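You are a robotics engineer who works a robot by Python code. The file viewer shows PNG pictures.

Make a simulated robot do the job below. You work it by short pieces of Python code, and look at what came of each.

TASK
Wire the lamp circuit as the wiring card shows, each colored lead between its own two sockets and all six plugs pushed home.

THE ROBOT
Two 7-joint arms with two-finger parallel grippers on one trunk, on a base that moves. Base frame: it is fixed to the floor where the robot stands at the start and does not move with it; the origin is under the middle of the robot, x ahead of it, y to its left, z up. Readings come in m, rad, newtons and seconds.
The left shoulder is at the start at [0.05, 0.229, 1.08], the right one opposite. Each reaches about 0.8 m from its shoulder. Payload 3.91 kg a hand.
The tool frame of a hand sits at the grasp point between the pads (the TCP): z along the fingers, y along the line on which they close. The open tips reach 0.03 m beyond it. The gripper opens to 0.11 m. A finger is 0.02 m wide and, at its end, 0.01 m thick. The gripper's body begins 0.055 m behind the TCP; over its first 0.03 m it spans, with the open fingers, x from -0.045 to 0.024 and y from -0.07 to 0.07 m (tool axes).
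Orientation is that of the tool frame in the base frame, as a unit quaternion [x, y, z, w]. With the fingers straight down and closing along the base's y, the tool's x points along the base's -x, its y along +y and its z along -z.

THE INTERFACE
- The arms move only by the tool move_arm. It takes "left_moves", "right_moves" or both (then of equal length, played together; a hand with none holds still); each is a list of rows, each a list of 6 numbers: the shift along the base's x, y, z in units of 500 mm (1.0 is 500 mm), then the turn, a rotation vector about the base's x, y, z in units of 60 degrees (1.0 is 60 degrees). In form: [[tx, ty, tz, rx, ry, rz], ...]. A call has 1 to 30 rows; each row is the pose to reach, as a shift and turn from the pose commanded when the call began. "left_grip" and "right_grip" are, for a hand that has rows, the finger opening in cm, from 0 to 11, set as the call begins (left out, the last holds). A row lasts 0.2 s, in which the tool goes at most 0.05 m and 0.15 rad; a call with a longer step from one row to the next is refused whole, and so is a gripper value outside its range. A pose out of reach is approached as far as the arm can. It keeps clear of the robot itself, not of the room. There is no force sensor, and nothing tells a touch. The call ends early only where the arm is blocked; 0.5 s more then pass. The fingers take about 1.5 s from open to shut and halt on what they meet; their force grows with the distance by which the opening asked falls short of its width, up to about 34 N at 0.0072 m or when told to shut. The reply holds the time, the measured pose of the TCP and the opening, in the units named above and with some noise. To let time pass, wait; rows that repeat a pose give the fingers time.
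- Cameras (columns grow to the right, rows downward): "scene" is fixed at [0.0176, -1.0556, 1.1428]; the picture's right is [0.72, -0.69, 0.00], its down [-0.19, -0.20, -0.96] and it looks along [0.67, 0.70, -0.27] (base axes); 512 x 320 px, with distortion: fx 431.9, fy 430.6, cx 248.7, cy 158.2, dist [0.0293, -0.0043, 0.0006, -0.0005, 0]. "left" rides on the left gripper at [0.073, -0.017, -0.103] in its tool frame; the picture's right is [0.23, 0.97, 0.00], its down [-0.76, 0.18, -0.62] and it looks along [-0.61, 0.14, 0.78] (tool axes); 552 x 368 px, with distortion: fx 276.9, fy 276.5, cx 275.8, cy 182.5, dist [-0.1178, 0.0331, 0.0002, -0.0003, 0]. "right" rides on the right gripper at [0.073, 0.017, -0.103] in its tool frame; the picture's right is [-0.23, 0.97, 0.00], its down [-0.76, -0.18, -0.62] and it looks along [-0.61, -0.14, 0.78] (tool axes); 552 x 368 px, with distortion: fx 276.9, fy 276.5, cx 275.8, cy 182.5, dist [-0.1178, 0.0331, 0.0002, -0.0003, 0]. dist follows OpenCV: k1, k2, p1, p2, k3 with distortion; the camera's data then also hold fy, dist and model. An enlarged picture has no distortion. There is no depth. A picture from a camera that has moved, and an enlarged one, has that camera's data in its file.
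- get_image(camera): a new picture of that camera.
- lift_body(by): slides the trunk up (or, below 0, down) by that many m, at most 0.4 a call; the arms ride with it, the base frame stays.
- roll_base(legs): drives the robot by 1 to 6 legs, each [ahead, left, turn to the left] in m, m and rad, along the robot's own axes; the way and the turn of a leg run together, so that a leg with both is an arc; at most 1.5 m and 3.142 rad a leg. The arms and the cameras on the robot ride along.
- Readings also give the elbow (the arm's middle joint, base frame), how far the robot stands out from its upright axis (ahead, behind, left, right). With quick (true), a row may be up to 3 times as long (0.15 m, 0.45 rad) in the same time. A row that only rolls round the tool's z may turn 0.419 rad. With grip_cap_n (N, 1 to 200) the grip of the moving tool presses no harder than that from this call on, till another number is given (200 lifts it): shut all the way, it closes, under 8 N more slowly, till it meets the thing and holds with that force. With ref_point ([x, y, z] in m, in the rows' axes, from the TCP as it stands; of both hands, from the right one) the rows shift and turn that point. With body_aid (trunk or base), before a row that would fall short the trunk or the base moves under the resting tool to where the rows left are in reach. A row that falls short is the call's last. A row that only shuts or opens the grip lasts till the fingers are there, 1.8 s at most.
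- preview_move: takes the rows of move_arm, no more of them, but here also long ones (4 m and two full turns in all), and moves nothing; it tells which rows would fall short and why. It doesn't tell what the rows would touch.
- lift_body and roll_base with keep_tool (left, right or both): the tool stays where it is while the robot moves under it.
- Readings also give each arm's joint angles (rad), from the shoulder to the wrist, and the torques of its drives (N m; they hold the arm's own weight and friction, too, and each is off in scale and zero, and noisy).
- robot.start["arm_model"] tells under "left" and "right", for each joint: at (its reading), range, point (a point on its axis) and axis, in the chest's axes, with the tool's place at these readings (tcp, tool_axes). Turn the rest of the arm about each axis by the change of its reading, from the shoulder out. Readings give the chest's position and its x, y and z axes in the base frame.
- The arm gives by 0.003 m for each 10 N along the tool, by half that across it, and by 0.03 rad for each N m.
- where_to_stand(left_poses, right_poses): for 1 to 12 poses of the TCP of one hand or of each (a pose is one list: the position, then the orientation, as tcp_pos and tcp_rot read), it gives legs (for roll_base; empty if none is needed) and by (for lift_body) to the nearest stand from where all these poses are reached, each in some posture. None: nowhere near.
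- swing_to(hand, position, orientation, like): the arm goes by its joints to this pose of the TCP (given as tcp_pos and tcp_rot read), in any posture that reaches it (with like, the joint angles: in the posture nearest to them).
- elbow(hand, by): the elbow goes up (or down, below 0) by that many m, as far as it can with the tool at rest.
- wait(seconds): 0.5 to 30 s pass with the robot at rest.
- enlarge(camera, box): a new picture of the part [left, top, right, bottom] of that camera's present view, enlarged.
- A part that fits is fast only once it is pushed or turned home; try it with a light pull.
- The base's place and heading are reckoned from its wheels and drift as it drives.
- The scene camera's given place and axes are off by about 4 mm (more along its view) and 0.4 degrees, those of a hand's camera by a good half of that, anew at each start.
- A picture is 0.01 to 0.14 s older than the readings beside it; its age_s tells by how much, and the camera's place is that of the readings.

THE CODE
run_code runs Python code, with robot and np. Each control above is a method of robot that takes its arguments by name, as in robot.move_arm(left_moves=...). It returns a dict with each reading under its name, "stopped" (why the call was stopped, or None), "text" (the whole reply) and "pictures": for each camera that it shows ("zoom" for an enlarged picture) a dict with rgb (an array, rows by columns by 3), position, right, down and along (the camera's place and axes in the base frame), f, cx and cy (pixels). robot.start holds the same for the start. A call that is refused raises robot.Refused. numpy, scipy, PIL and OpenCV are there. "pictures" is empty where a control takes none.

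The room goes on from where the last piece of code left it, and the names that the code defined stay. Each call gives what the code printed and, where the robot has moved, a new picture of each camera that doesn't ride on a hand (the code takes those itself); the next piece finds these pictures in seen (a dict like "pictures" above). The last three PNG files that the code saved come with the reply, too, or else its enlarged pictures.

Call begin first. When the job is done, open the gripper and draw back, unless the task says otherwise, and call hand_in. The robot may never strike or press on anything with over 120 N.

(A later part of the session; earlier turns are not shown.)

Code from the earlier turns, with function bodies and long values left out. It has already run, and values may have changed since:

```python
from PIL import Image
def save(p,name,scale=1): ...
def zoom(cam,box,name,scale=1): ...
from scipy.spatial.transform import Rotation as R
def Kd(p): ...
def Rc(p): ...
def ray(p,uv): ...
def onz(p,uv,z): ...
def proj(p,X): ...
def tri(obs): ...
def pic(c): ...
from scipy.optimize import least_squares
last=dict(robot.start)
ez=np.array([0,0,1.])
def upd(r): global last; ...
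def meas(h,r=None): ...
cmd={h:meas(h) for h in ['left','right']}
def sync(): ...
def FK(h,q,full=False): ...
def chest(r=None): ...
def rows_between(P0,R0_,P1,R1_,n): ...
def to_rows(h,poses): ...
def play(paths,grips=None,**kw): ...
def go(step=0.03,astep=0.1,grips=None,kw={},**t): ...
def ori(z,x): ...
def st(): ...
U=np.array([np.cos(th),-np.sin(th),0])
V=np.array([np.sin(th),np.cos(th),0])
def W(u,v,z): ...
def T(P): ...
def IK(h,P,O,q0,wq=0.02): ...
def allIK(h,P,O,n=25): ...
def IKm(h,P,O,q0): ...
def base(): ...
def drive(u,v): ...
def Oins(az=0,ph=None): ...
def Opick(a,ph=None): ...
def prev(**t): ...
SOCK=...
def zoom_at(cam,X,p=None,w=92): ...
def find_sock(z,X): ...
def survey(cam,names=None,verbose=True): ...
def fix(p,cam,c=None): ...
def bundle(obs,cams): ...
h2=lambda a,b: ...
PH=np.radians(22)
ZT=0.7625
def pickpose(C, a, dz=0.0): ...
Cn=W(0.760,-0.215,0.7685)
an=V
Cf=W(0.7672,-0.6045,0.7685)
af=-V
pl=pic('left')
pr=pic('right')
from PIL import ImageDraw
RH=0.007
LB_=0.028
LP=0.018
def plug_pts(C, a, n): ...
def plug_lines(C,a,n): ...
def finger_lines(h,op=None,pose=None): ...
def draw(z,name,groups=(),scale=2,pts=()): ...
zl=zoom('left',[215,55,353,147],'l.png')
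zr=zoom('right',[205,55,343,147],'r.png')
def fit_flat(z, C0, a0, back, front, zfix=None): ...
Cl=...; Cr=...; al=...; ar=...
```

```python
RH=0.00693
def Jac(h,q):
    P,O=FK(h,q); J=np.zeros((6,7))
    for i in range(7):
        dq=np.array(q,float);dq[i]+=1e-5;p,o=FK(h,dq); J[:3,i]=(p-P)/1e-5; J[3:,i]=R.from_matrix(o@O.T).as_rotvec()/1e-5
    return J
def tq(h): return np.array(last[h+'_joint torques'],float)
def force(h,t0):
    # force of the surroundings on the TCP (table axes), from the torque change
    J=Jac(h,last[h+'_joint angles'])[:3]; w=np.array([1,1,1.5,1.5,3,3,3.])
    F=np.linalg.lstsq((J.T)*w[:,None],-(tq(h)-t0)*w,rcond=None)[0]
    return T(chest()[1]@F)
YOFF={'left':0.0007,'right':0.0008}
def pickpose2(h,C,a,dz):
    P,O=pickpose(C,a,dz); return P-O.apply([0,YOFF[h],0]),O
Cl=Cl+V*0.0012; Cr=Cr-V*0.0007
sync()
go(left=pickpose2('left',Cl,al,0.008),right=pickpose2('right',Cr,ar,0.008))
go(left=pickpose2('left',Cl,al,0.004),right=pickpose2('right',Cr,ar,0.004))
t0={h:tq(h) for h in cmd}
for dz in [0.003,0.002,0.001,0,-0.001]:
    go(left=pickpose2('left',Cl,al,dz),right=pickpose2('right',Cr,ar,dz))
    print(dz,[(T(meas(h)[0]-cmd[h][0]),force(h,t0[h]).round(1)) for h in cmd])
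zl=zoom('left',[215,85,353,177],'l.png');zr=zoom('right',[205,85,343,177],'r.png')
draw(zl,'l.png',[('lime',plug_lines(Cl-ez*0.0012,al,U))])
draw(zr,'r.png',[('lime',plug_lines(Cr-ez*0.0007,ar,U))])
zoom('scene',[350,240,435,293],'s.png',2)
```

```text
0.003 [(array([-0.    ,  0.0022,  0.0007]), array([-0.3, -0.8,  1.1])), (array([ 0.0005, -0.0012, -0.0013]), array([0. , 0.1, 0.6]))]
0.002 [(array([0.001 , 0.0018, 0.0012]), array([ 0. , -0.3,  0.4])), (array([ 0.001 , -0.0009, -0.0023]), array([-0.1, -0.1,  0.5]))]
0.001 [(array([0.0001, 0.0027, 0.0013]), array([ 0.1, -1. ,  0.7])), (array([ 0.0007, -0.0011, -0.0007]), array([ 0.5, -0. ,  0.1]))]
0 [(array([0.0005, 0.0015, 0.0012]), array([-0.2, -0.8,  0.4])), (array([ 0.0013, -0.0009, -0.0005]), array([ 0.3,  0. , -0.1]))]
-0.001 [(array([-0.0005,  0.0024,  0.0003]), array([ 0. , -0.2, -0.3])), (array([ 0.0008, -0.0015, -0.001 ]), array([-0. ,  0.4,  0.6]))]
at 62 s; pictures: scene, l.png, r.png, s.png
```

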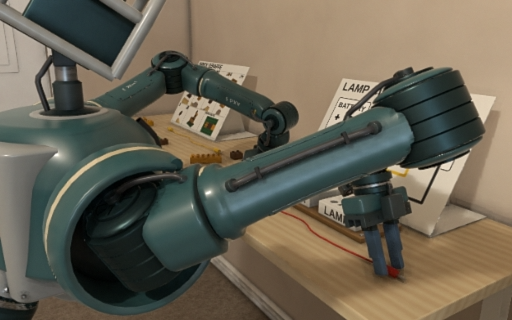

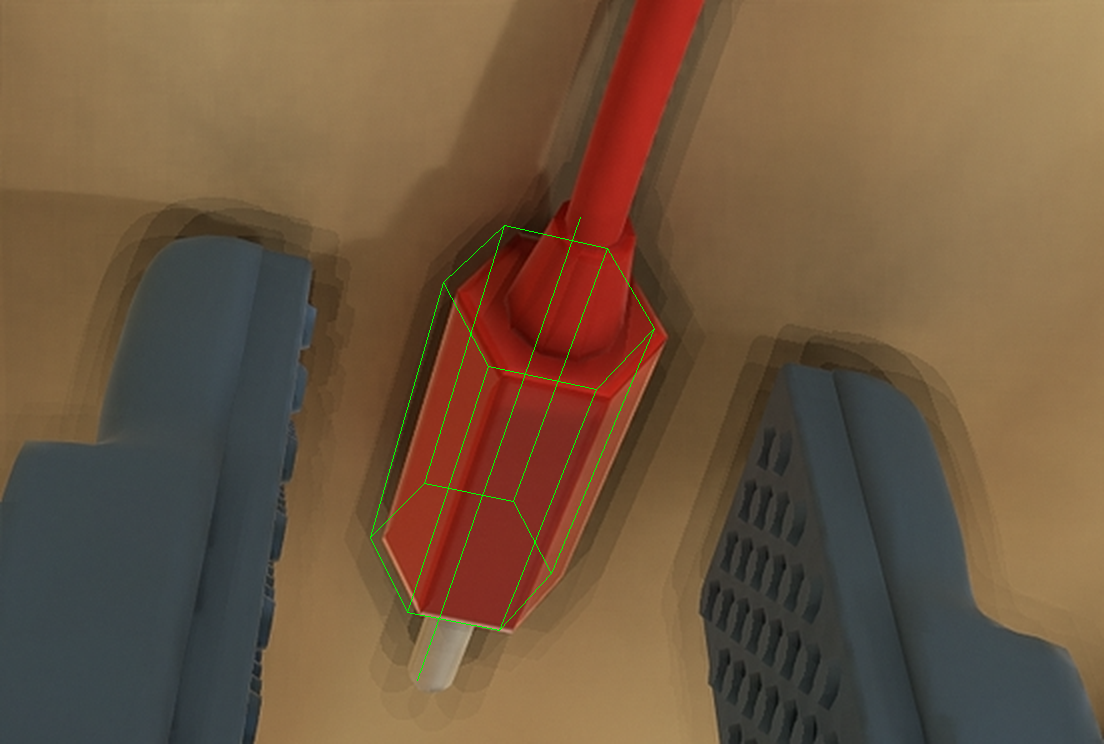

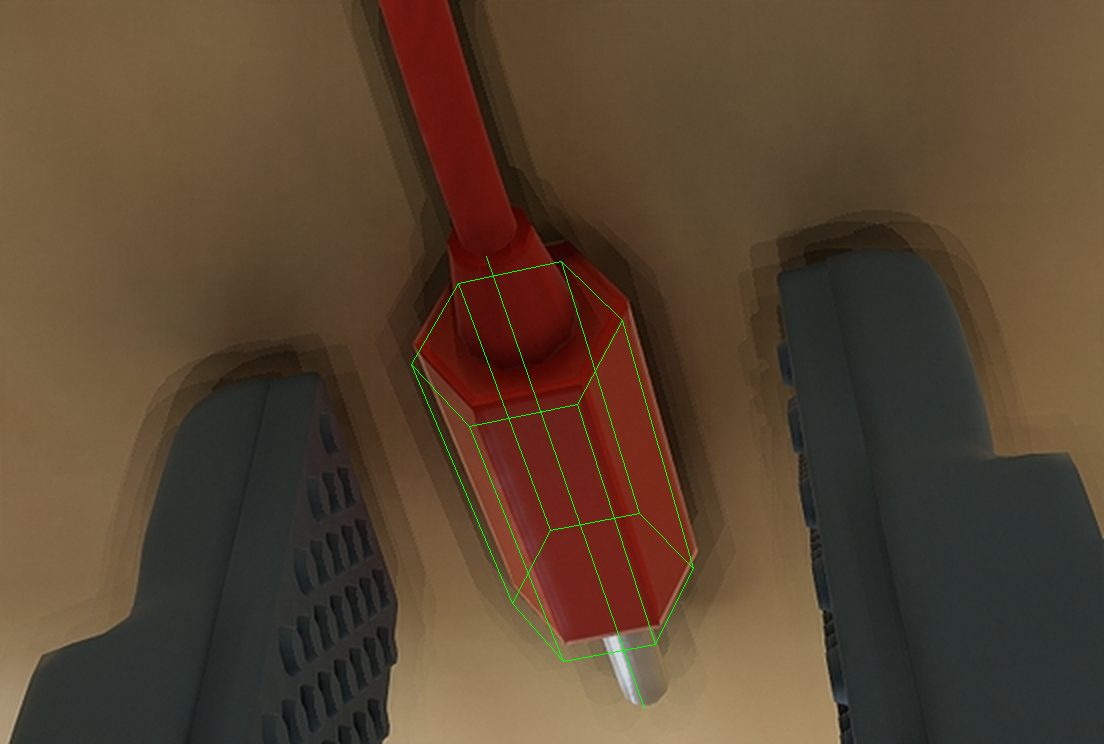

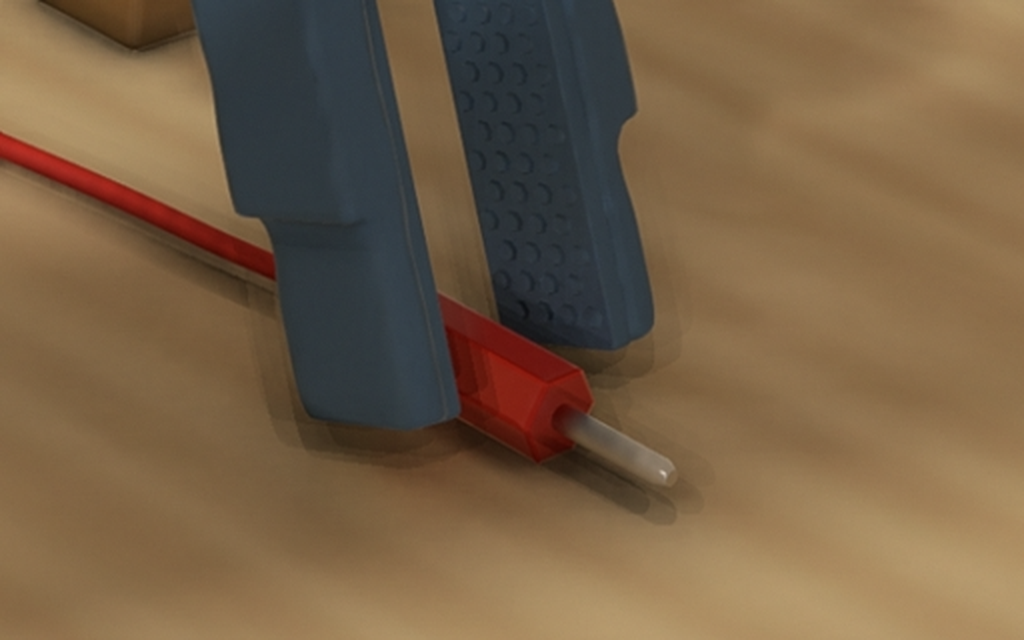

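```python
def rel(h,d): return (cmd[h][0]+np.array(d),cmd[h][1])
go(left=rel('left',-V*0.002),right=rel('right',V*0.0015))
def touch_down(h,n=6,thr=2.5,step=0.001):
    t0=tq(h)
    for i in range(n):
        go(**{h:rel(h,-ez*step)}); F=force(h,t0); print(h,i,T(meas(h)[0]),F.round(1))
        if F[2]>thr: return True
    return False
print(touch_down('right',5)); print(touch_down('left',6))
zoom('scene',[350,240,435,293],'s.png',2)
```

```text
right 0 [ 0.7654 -0.5931  0.7928] [ 0.1 -0.   0.7]
right 1 [ 0.7655 -0.5929  0.7927] [-1.4 -2.2  3.4]
True
left 0 [ 0.7576 -0.2279  0.7937] [-0.1  0.4  1.1]
left 1 [ 0.7579 -0.2282  0.7924] [-0.4 -0.2  1.3]
left 2 [ 0.7569 -0.2285  0.7906] [-0.3  0.   1.4]
left 3 [ 0.7569 -0.2285  0.7907] [-0.5  0.3  3.9]
True
at 65 s; pictures: scene, s.png
```

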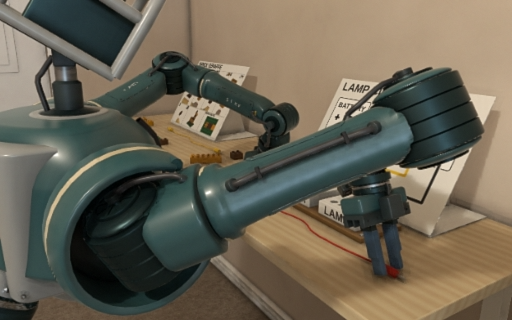

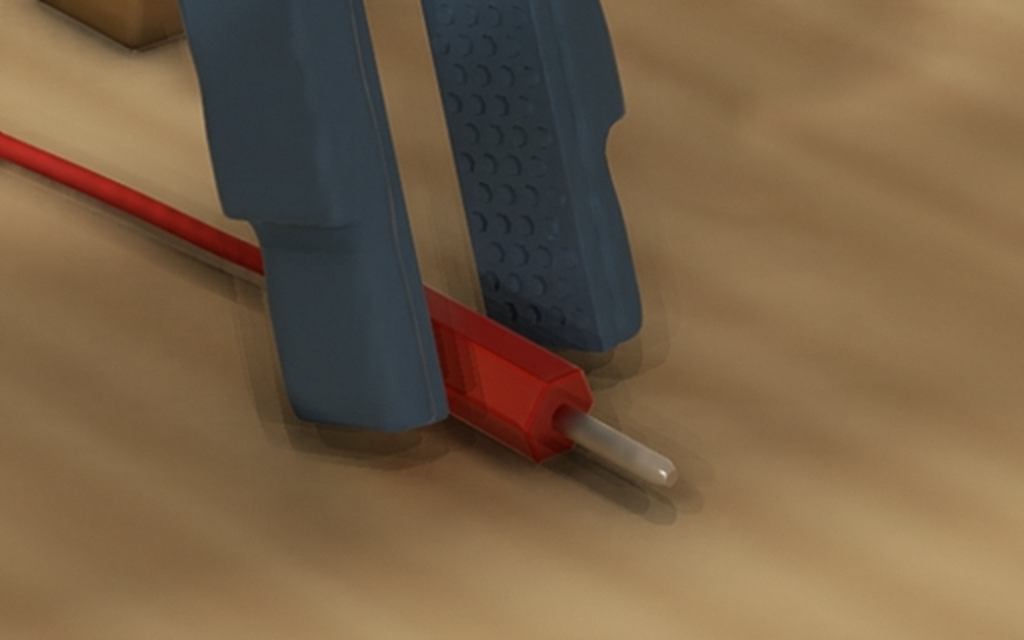

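```python
ZT=0.7605
go(left=rel('left',ez*0.0013),right=rel('right',ez*0.0013))
def hold(grips,n=1,**kw): return play({h:[cmd[h]]*n for h in grips},grips,**kw)
hold({'left':1.9,'right':1.9})
hold({'left':0,'right':0},grip_cap_n=12); upd(robot.wait(seconds=0.6)); st()
hold({'left':0,'right':0},grip_cap_n=200); upd(robot.wait(seconds=0.6)); st()
zl=zoom('left',[215,85,353,177],'l.png',2);zr=zoom('right',[205,85,343,177],'r.png',2)
zoom('scene',[350,240,435,293],'s.png',2)
```

```text
left [ 0.6924 -0.3816  0.7906] open 0.0129 q [ 2.007  0.415 -2.023  1.712 -1.346  1.62  -0.386] elbow [ 0.5985 -0.1706  1.0531]
right [ 0.6247 -0.7395  0.7928] open 0.0132 q [ 2.087  0.548 -2.143  1.766 -1.374  1.56  -0.532] elbow [ 0.4299 -0.8692  1.0595]
base [0.2191, -0.4382, -0.206] chest [0.2198, -0.438, 0.9345] out [0.515, 0.295, 0.405, 0.447] t 67.6
left [ 0.6924 -0.3816  0.7906] open 0.0127 q [ 2.007  0.415 -2.023  1.712 -1.346  1.62  -0.386] elbow [ 0.5985 -0.1706  1.0531]
right [ 0.6247 -0.7395  0.7928] open 0.0128 q [ 2.087  0.548 -2.143  1.766 -1.374  1.56  -0.532] elbow [ 0.4299 -0.8692  1.0595]
base [0.2191, -0.4382, -0.206] chest [0.2198, -0.438, 0.9345] out [0.515, 0.295, 0.405, 0.447] t 68.9
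at 69 s; pictures: scene, l.png, r.png, s.png
```

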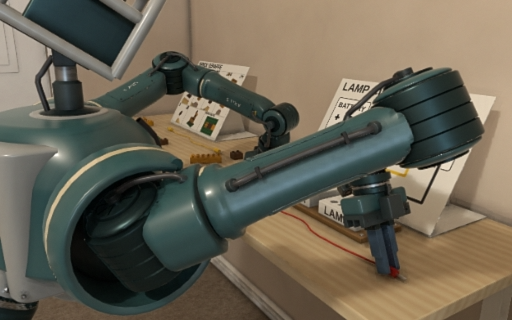

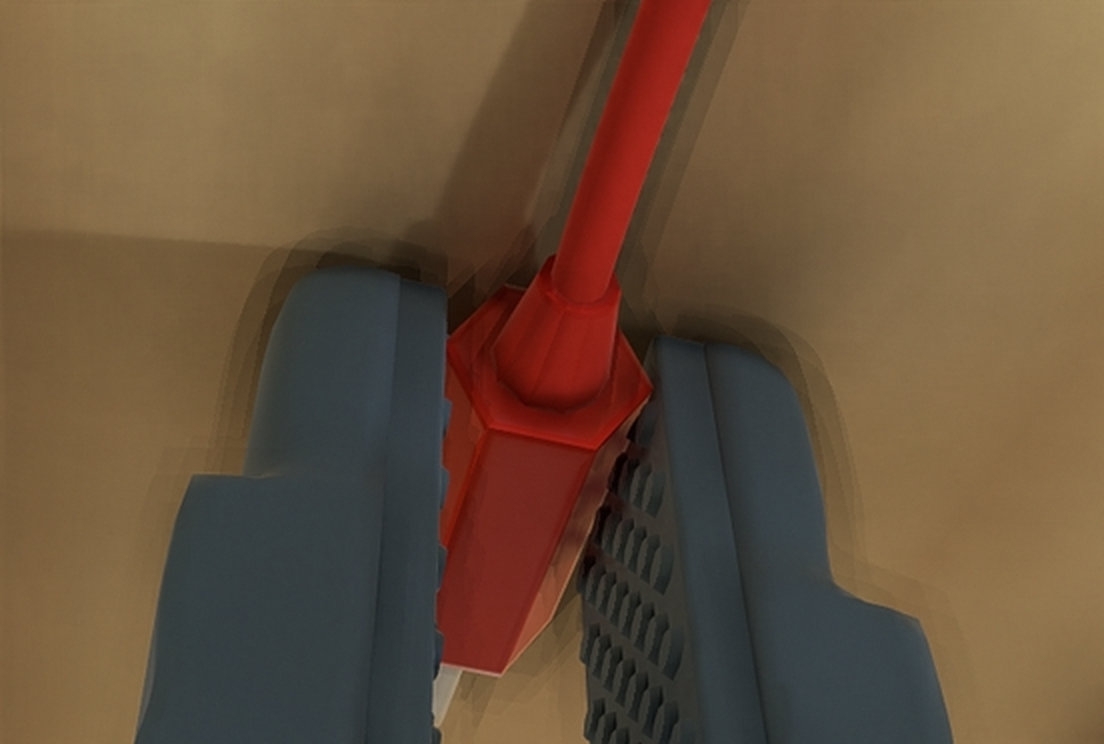

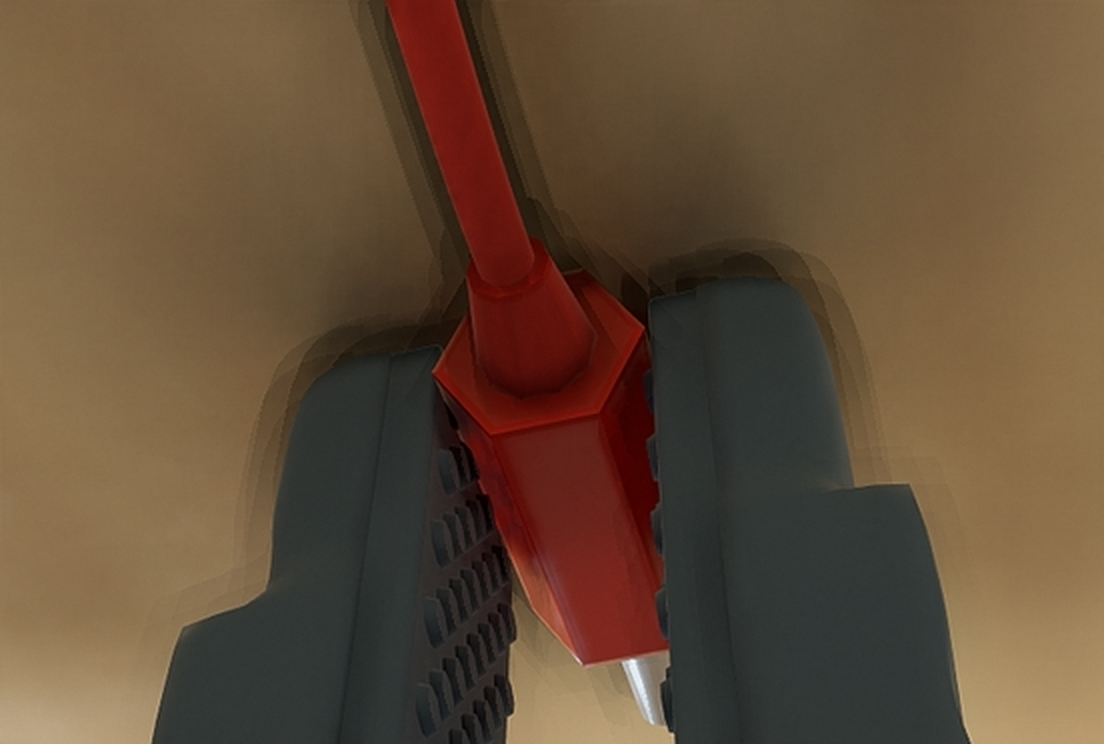

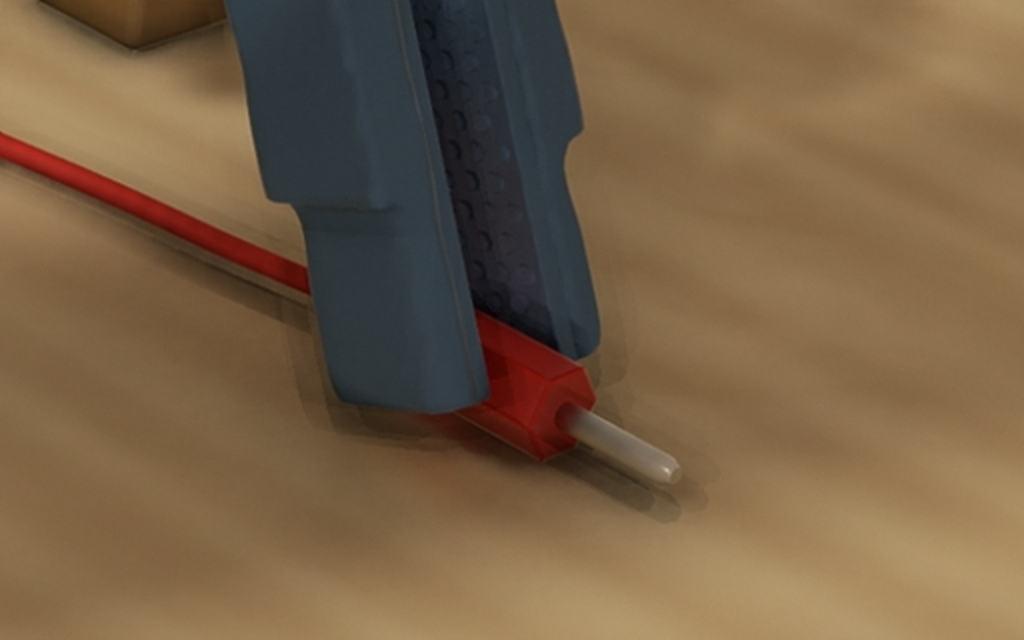

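```python
go(left=rel('left',W(0,-0.003,0.02)),right=rel('right',W(0,0.003,0.02)),step=0.01)
go(left=rel('left',W(-0.01,-0.012,0.10)),right=rel('right',W(-0.02,0.012,0.10)),step=0.02); st()
save(pic('left'),'l.png',1.5);save(pic('right'),'r.png',1.5)
prev(left=(W(0.75,-0.26,0.93),Oins()),right=(W(0.75,-0.50,0.93),Oins()))
```

```text
left [ 0.6804 -0.3944  0.9105] open 0.0127 q [ 2.236  0.37  -1.958  1.607 -1.133  1.794 -0.483] elbow [ 0.5686 -0.1767  1.1094]
right [ 0.6093 -0.7206  0.9124] open 0.0128 q [ 2.297  0.531 -2.03   1.712 -1.18   1.778 -0.6  ] elbow [ 0.3988 -0.8548  1.1126]
base [0.2191, -0.4382, -0.206] chest [0.2204, -0.4375, 0.9333] out [0.499, 0.295, 0.391, 0.44] t 71.8
every row is in reach
at 72 s; pictures: scene, l.png, r.png
```

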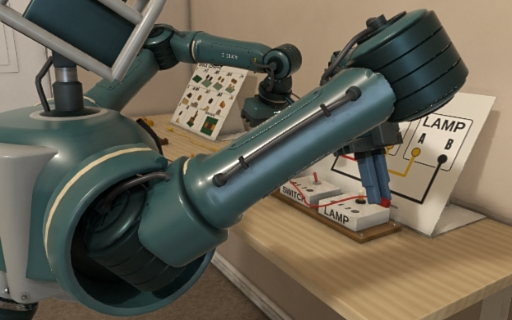

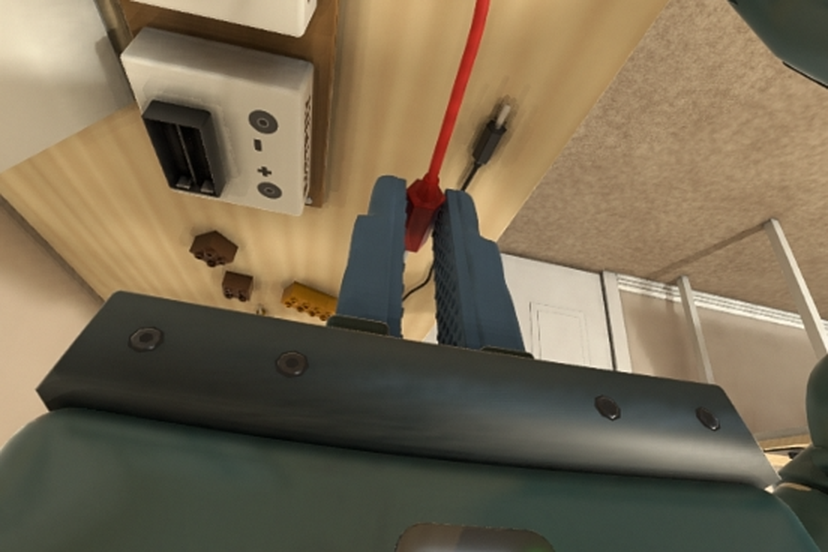

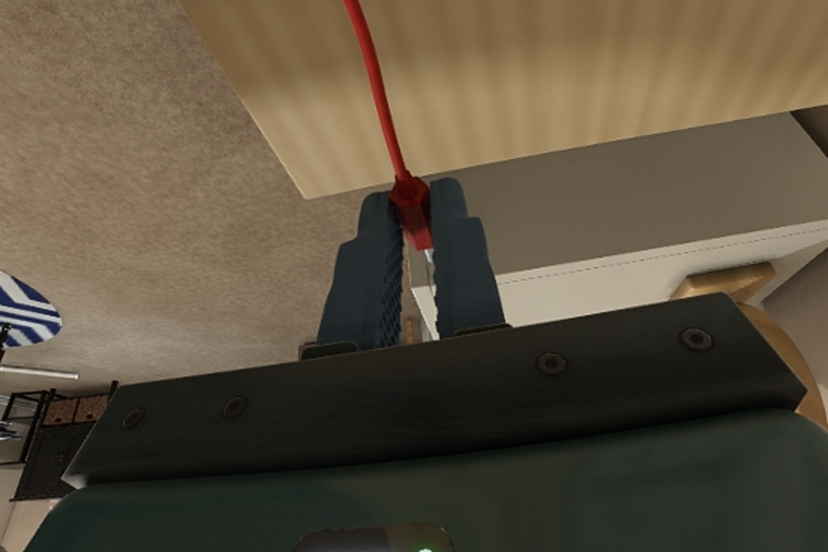

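```python
go(left=(W(0.75,-0.26,0.93),Oins()),right=(W(0.75,-0.50,0.93),Oins())); st()
save(pic('left'),'l.png',1.5);save(pic('right'),'r.png',1.5)
```

```text
left [ 0.6794 -0.4101  0.9305] open 0.0128 q [ 2.3    0.658 -1.997  2.426 -2.358  1.429  1.915] elbow [ 0.5442 -0.0946  1.1014]
right [ 0.6306 -0.6476  0.9283] open 0.0128 q [ 2.299  0.658 -1.997  2.426 -2.353  1.428  1.909] elbow [ 0.3794 -0.8851  1.0999]
base [0.2191, -0.4382, -0.206] chest [0.22, -0.4391, 0.935] out [0.476, 0.295, 0.472, 0.472] t 76.7
at 77 s; pictures: scene, l.png, r.png
```

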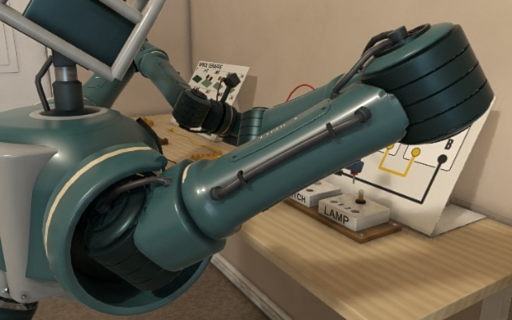

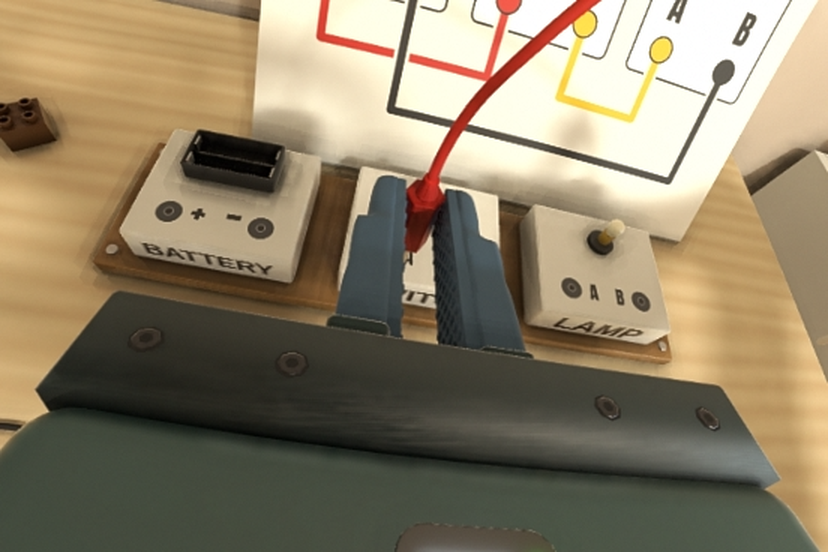

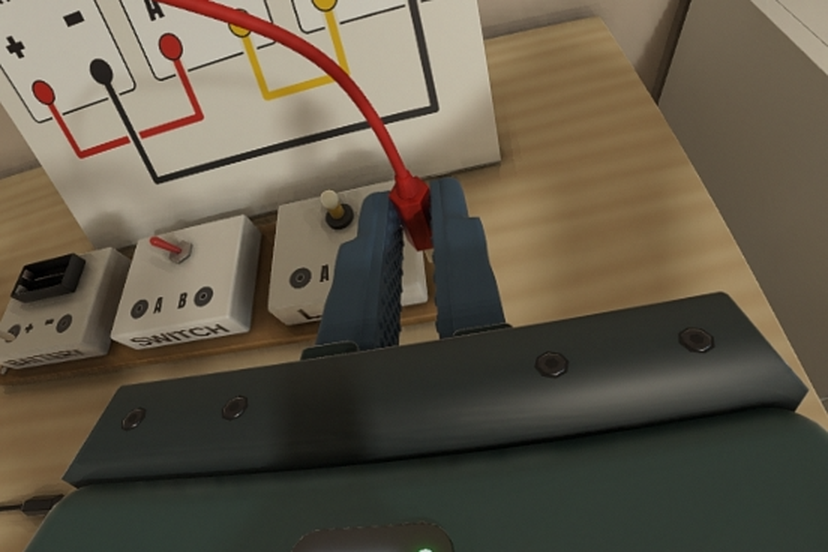

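```python
def drive_keep(u,v):
    # hands ride along; keep the commanded poses relative to the chest
    b0=base(); tgt=W(u,v,0)[:2]; d=tgt-b0[:2]; c,s=np.cos(b0[2]),np.sin(b0[2])
    r=upd(robot.roll_base(legs=[[float(c*d[0]+s*d[1]),float(-s*d[0]+c*d[1]),0]]))
    upd(robot.wait(seconds=0.5)); sync(); st(); print('base uv',T(np.r_[base()[:2],0]))
drive_keep(0.305,-0.185)
pl=pic('left');pr=pic('right');save(pl,'l.png',1.5);save(pr,'r.png',1.5)
survey('left');survey('right')
save(pl,'l.png',1.5);save(pr,'r.png',1.5)
```

```text
left [ 0.7199 -0.2175  0.93  ] open 0.0127 q [ 2.3    0.66  -1.998  2.426 -2.36   1.428  1.909] elbow [0.5834 0.1005 1.0968]
right [ 0.6707 -0.453   0.9285] open 0.0128 q [ 2.299  0.66  -1.997  2.426 -2.349  1.424  1.906] elbow [ 0.4202 -0.6904  1.0994]
base [0.2597, -0.2446, -0.206] chest [0.2594, -0.2446, 0.934] out [0.476, 0.295, 0.472, 0.473] t 79.5
base uv [ 0.3051 -0.1849  0.    ]
left B- [ 0.8322 -0.1803  0.8035] 0.0083
right B- [ 0.8297 -0.1785  0.8035] 0.0082
right LA [ 0.8305 -0.398   0.8035] 0.0082
at 79 s; pictures: scene, l.png, r.png
```

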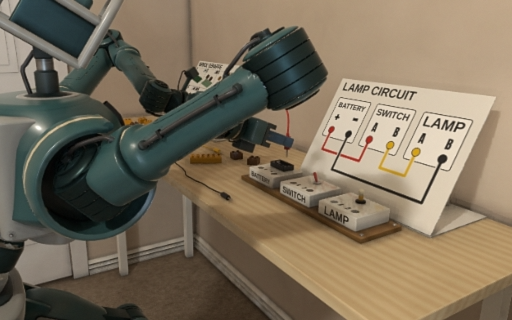

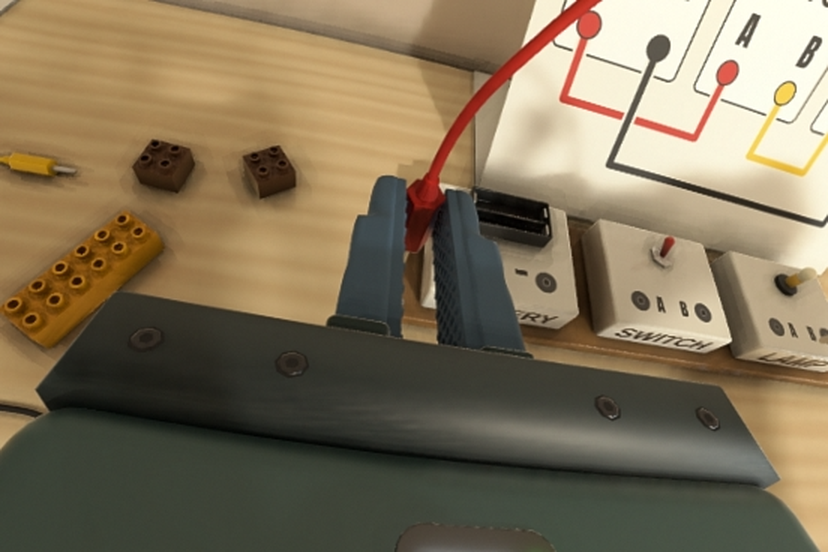

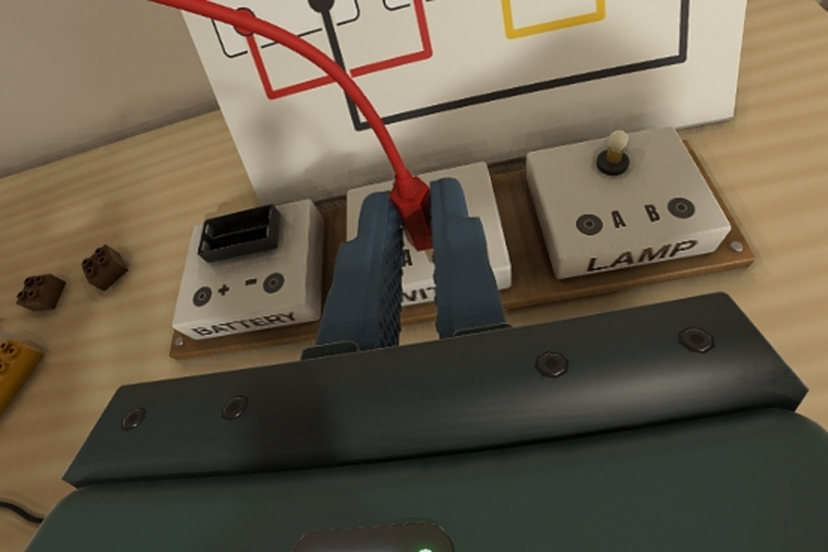

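```python
BOX={'left':[228,112,338,185],'right':[220,112,330,185]}
def handzoom(h,name):
    z=zoom(h,BOX[h],name,2); z['tcp']=meas(h); return z
hl=handzoom('left','l.png');hr=handzoom('right','r.png')
```

```text
at 79 s; pictures: l.png, r.png
```

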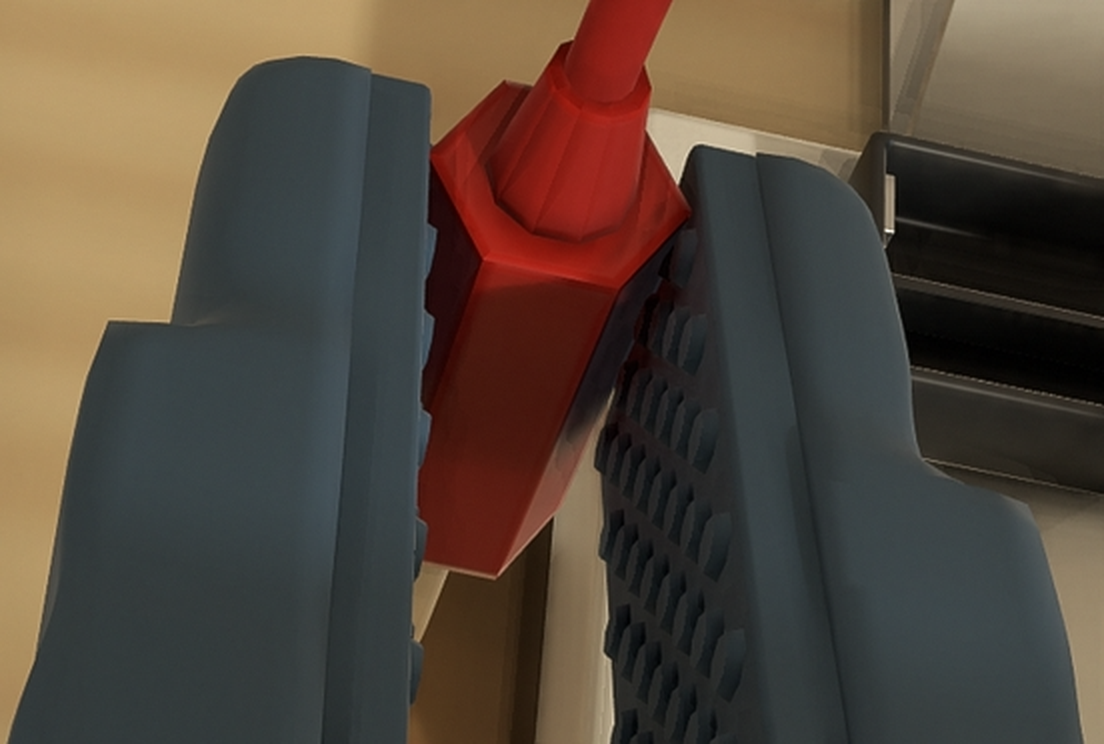

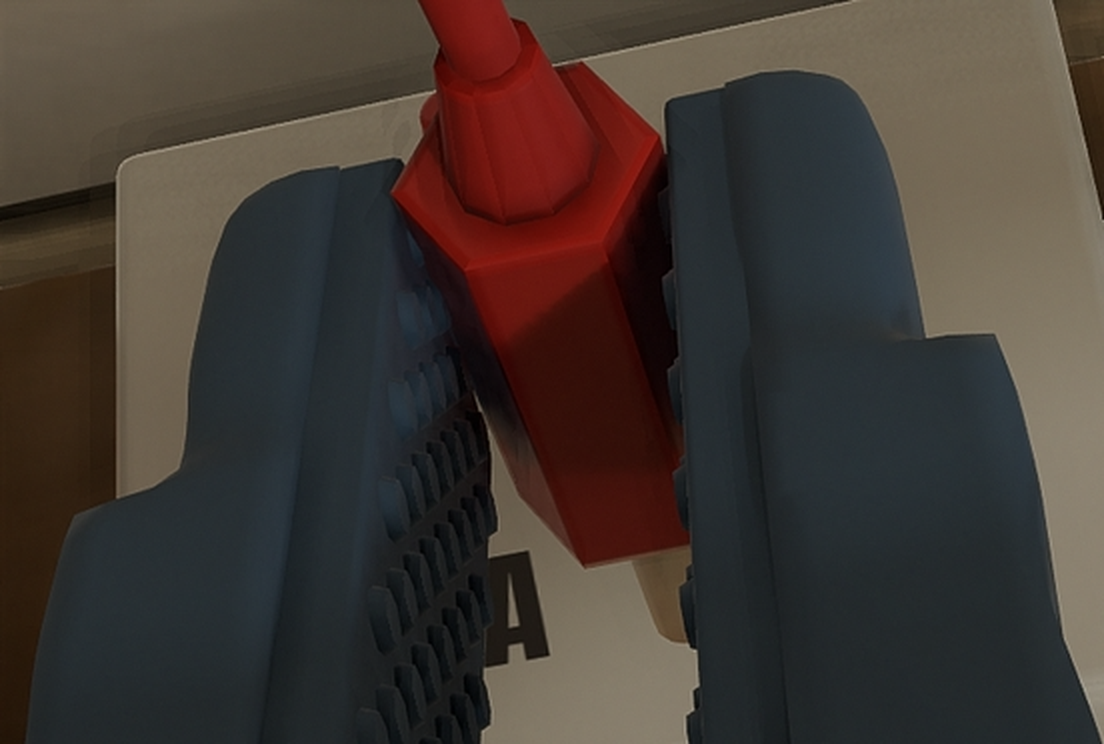

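```python
HOLD={}
def toolcam(z):
    P,Q=z['tcp']; q=dict(z); M=Q.inv().as_matrix()
    q['position']=M@(np.array(z['position'])-P)
    for k in ('right','down','along'): q[k]=M@np.array(z[k])
    return q
NOMCAM={h:None for h in cmd}
def fit_hand(h,z,back,front,name=None):
    # back: corners 0..5 = side left, near left, near right, side right, far right, far left ; front: same
    q=toolcam(z); a0=np.array([-np.cos(PH),0,np.sin(PH)]); C0=np.array([0.001,YOFF[h],0.0285])
    def model(x):
        Rx=R.from_rotvec(x[3:]); a=Rx.apply(a0); n=Rx.apply([0,-1.,0]); m=Rx.apply([-np.sin(PH),0,-np.cos(PH)])
        ring=np.array([np.cos(k*np.pi/3)*n+np.sin(k*np.pi/3)*m for k in range(6)])*RH
        return np.r_[x[:3]-a*LB_/2+ring,x[:3]+a*LB_/2+ring],a,n
    pts=list(back)+[None]*(6-len(back))+list(front); idx=[i for i,p in enumerate(pts) if p is not None]
    uv=np.array([h2(*pts[i]) for i in idx])
    s=least_squares(lambda x:np.r_[(proj(q,model(x)[0][idx])-uv).ravel(),(x[2]-C0[2])/0.002],np.r_[C0,0,0,0],x_scale=[.001]*3+[.01]*3)
    _,a,n=model(s.x); C=s.x[:3]
    print(h,'C',C,'a',a,'pitch',np.degrees(np.arctan2(a[2],-a[0])).round(1),'yaw',np.degrees(a[1]).round(1),'n',n,'tip',C+a*0.032,'rms',np.sqrt(np.mean(s.fun**2)).round(2))
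    HOLD[h]=dict(C=C,a=a,n=n,tip=C+a*0.032)
    if name: draw(q,name,[('lime',plug_lines(C,a,n))])
fit_hand('left',hl,[(430,150),(483,260),(616,289),(691,212),None,(504,81)],[None,None,(496,578),(553,517)],'l.png')
fit_hand('right',hr,[(392,192),(467,269),(606,248),(661,139),(581,62)],[(521,496),(585,567)],'r.png')
```

```text
left C [-0.0029  0.0017  0.0291] a [-0.935  -0.0087  0.3545] pitch 20.8 yaw -0.5 n [ 0.013  -0.9999  0.0097] tip [-0.0328  0.0015  0.0404] rms 1.3
right C [-0.0013  0.001   0.0261] a [-0.9292  0.005   0.3694] pitch 21.7 yaw 0.3 n [-0.0029 -1.      0.0065] tip [-0.031   0.0011  0.038 ] rms 0.97
at 79 s; pictures: l.png, r.png
```

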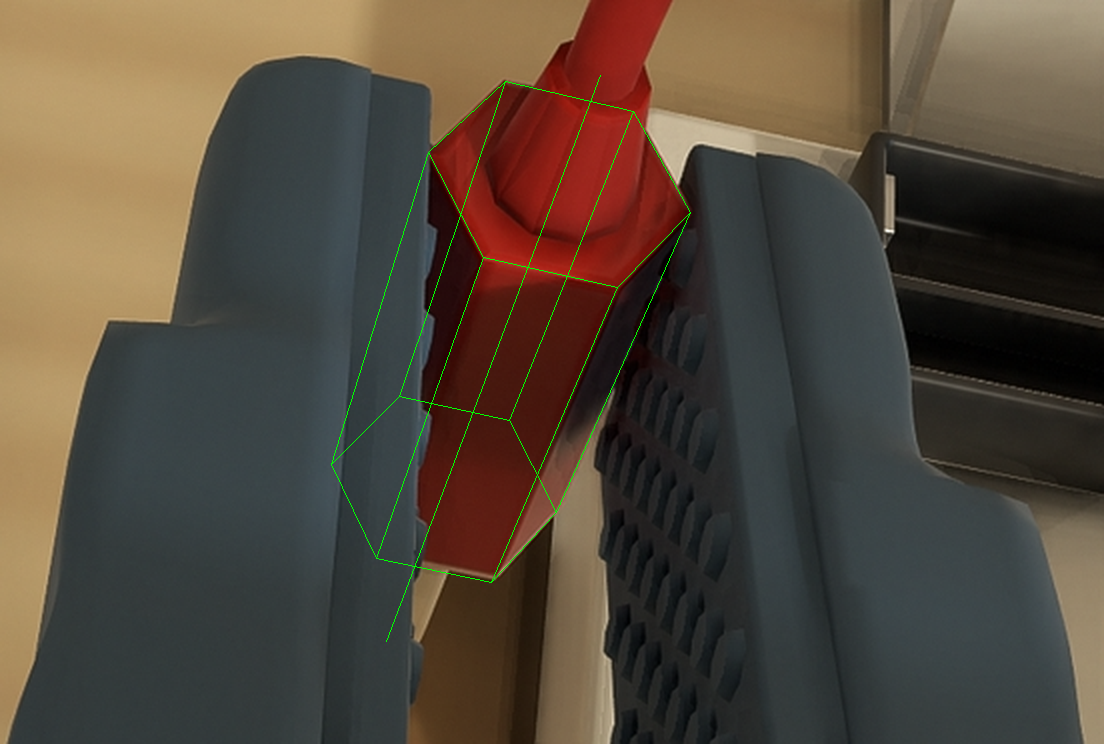

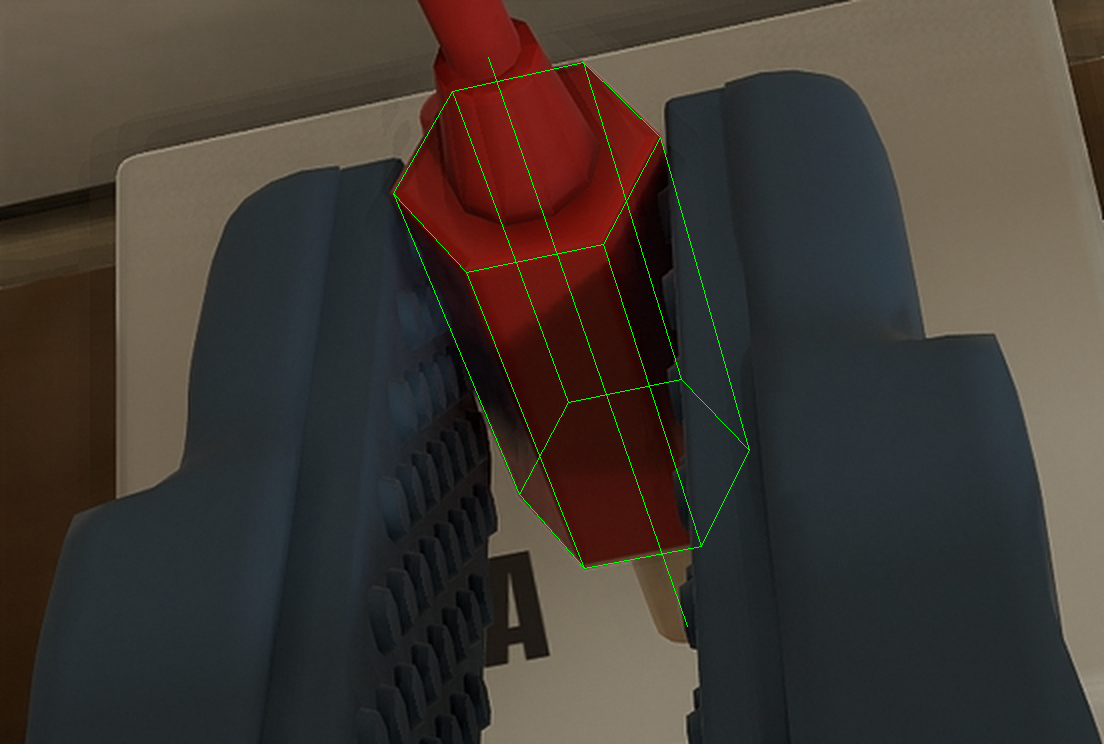

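```python
ZS=0.8025
for n in SOCK: SOCK[n]=W(0.8315,T(SOCK[n])[1]-0.0012,ZS)
def Overt(h,az=0):
    O=Oins(az); a=O.apply(HOLD[h]['a']); ax=np.cross(a,-ez); 
    return R.from_rotvec(ax/np.linalg.norm(ax)*np.arcsin(np.linalg.norm(ax)))*O
def tip_pose(h,X_,az=0):
    O=Overt(h,az); return X_-O.apply(HOLD[h]['tip']),O
def tip(h,pose=None):
    P,Q=pose or meas(h); return P+Q.apply(HOLD[h]['tip'])
go(left=tip_pose('left',SOCK['B+']+ez*0.05),right=(W(0.76,-0.32,0.91),Oins()))
go(left=tip_pose('left',SOCK['B+']+ez*0.012),step=0.015); st()
print(T(tip('left')),T(SOCK['B+']))
def look(h,n,cams,w=92):
    out={}
    for c in cams:
        z=zoom_at(c,SOCK[n]+ez*0.012,w=w if c!='scene' else 85)
        if z is None: print(c,'not in view'); continue
        P,Q=meas(h); H=HOLD[h]
        draw(z,c+'_z.png',[],pts=[('lime',tip(h)),('cyan',SOCK[n])]); out[c]=z
    return out
Z=look('left','B+',['left','right','scene'])
```

```text
left [ 0.7621 -0.2834  0.8595] open 0.0127 q [ 2.063  0.405 -2.079  2.182 -2.573  1.424  2.046] elbow [0.6319 0.02   1.0651]
right [ 0.6747 -0.472   0.9109] open 0.0128 q [ 2.253  0.716 -2.053  2.435 -2.447  1.405  1.902] elbow [ 0.4173 -0.704   1.0825]
base [0.2598, -0.2444, -0.206] chest [0.2597, -0.2449, 0.9357] out [0.532, 0.295, 0.401, 0.488] t 81.6
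[ 0.8305 -0.1198  0.8144] [ 0.8315 -0.1192  0.8025]
at 82 s; pictures: scene, left_z.png, right_z.png, scene_z.png
```

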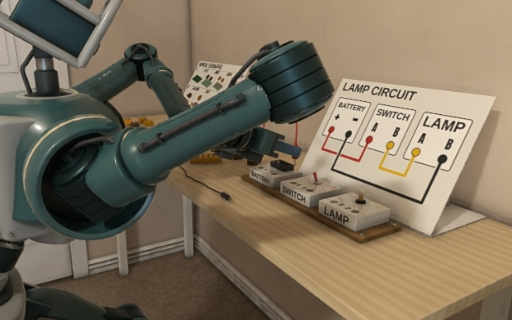

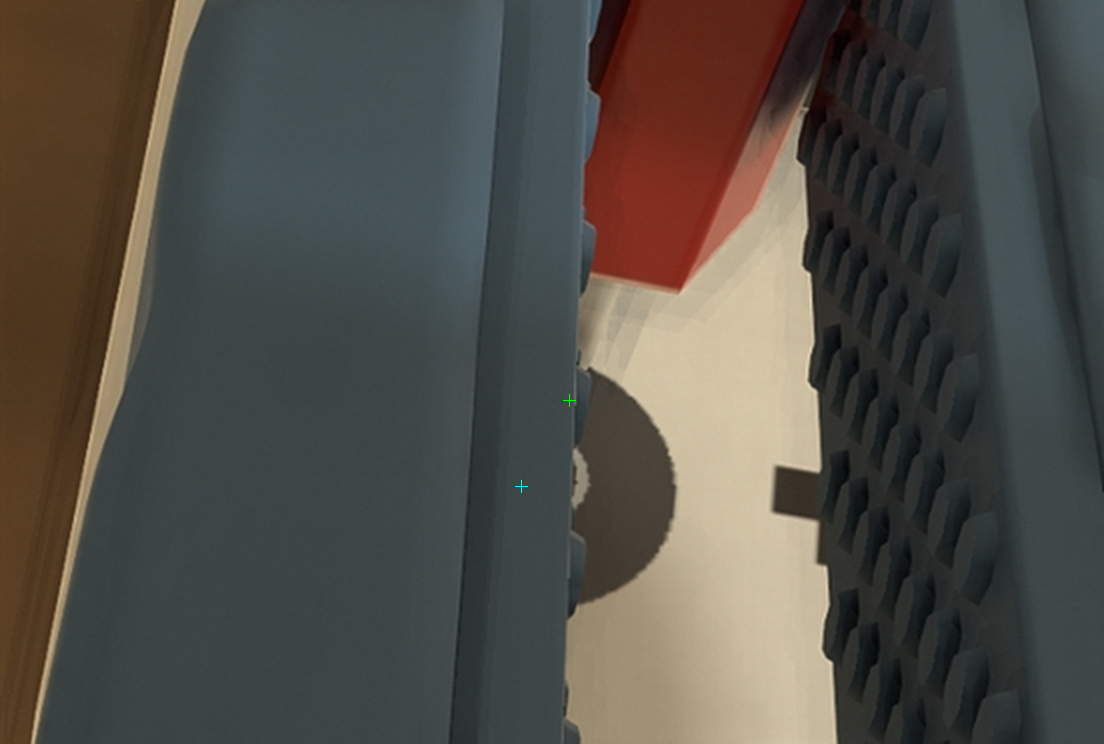

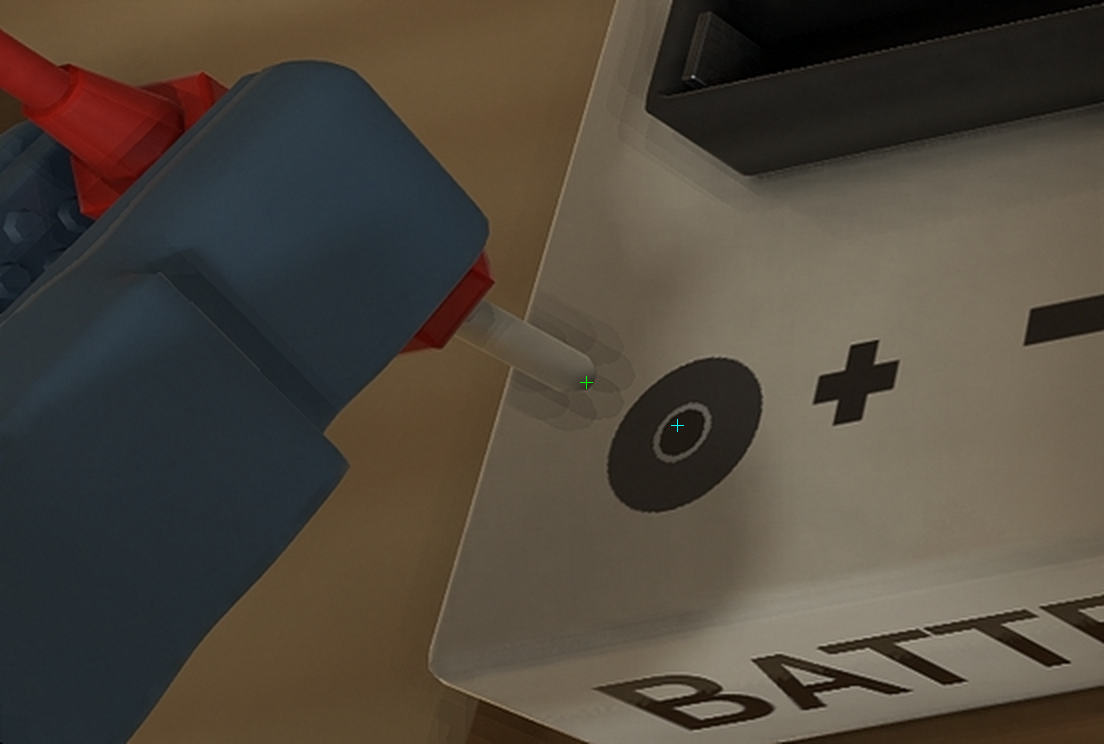

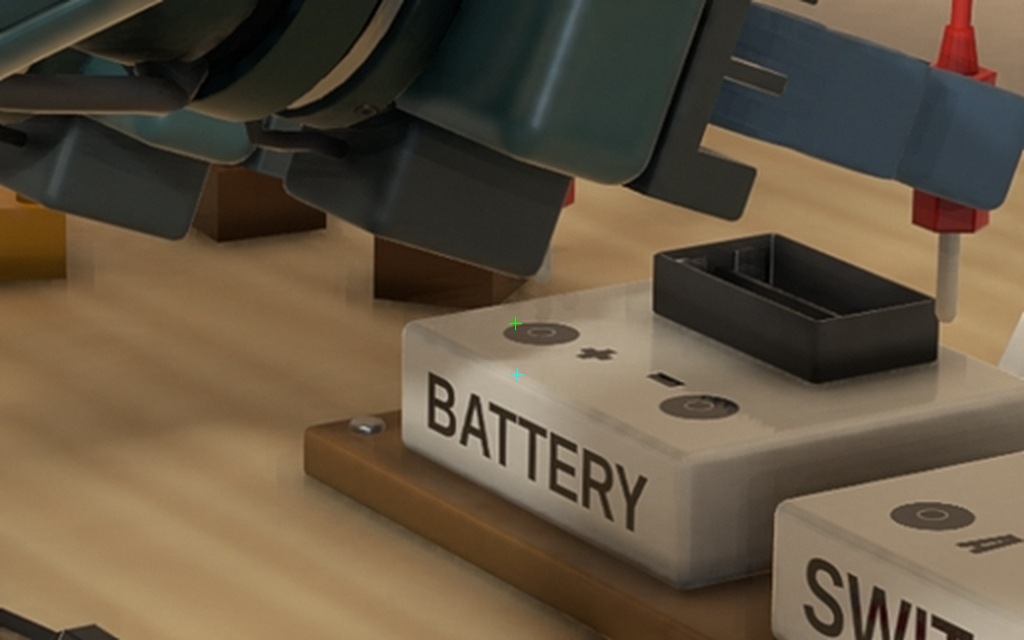

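```python
go(left=rel('left',W(0.0006,-0.0007,-0.009)),right=rel('right',ez*0.015),step=0.005); upd(robot.wait(seconds=0.5))
Z=look('left','B+',['left','right','scene'])
```

```text
at 83 s; pictures: scene, left_z.png, right_z.png, scene_z.png
```

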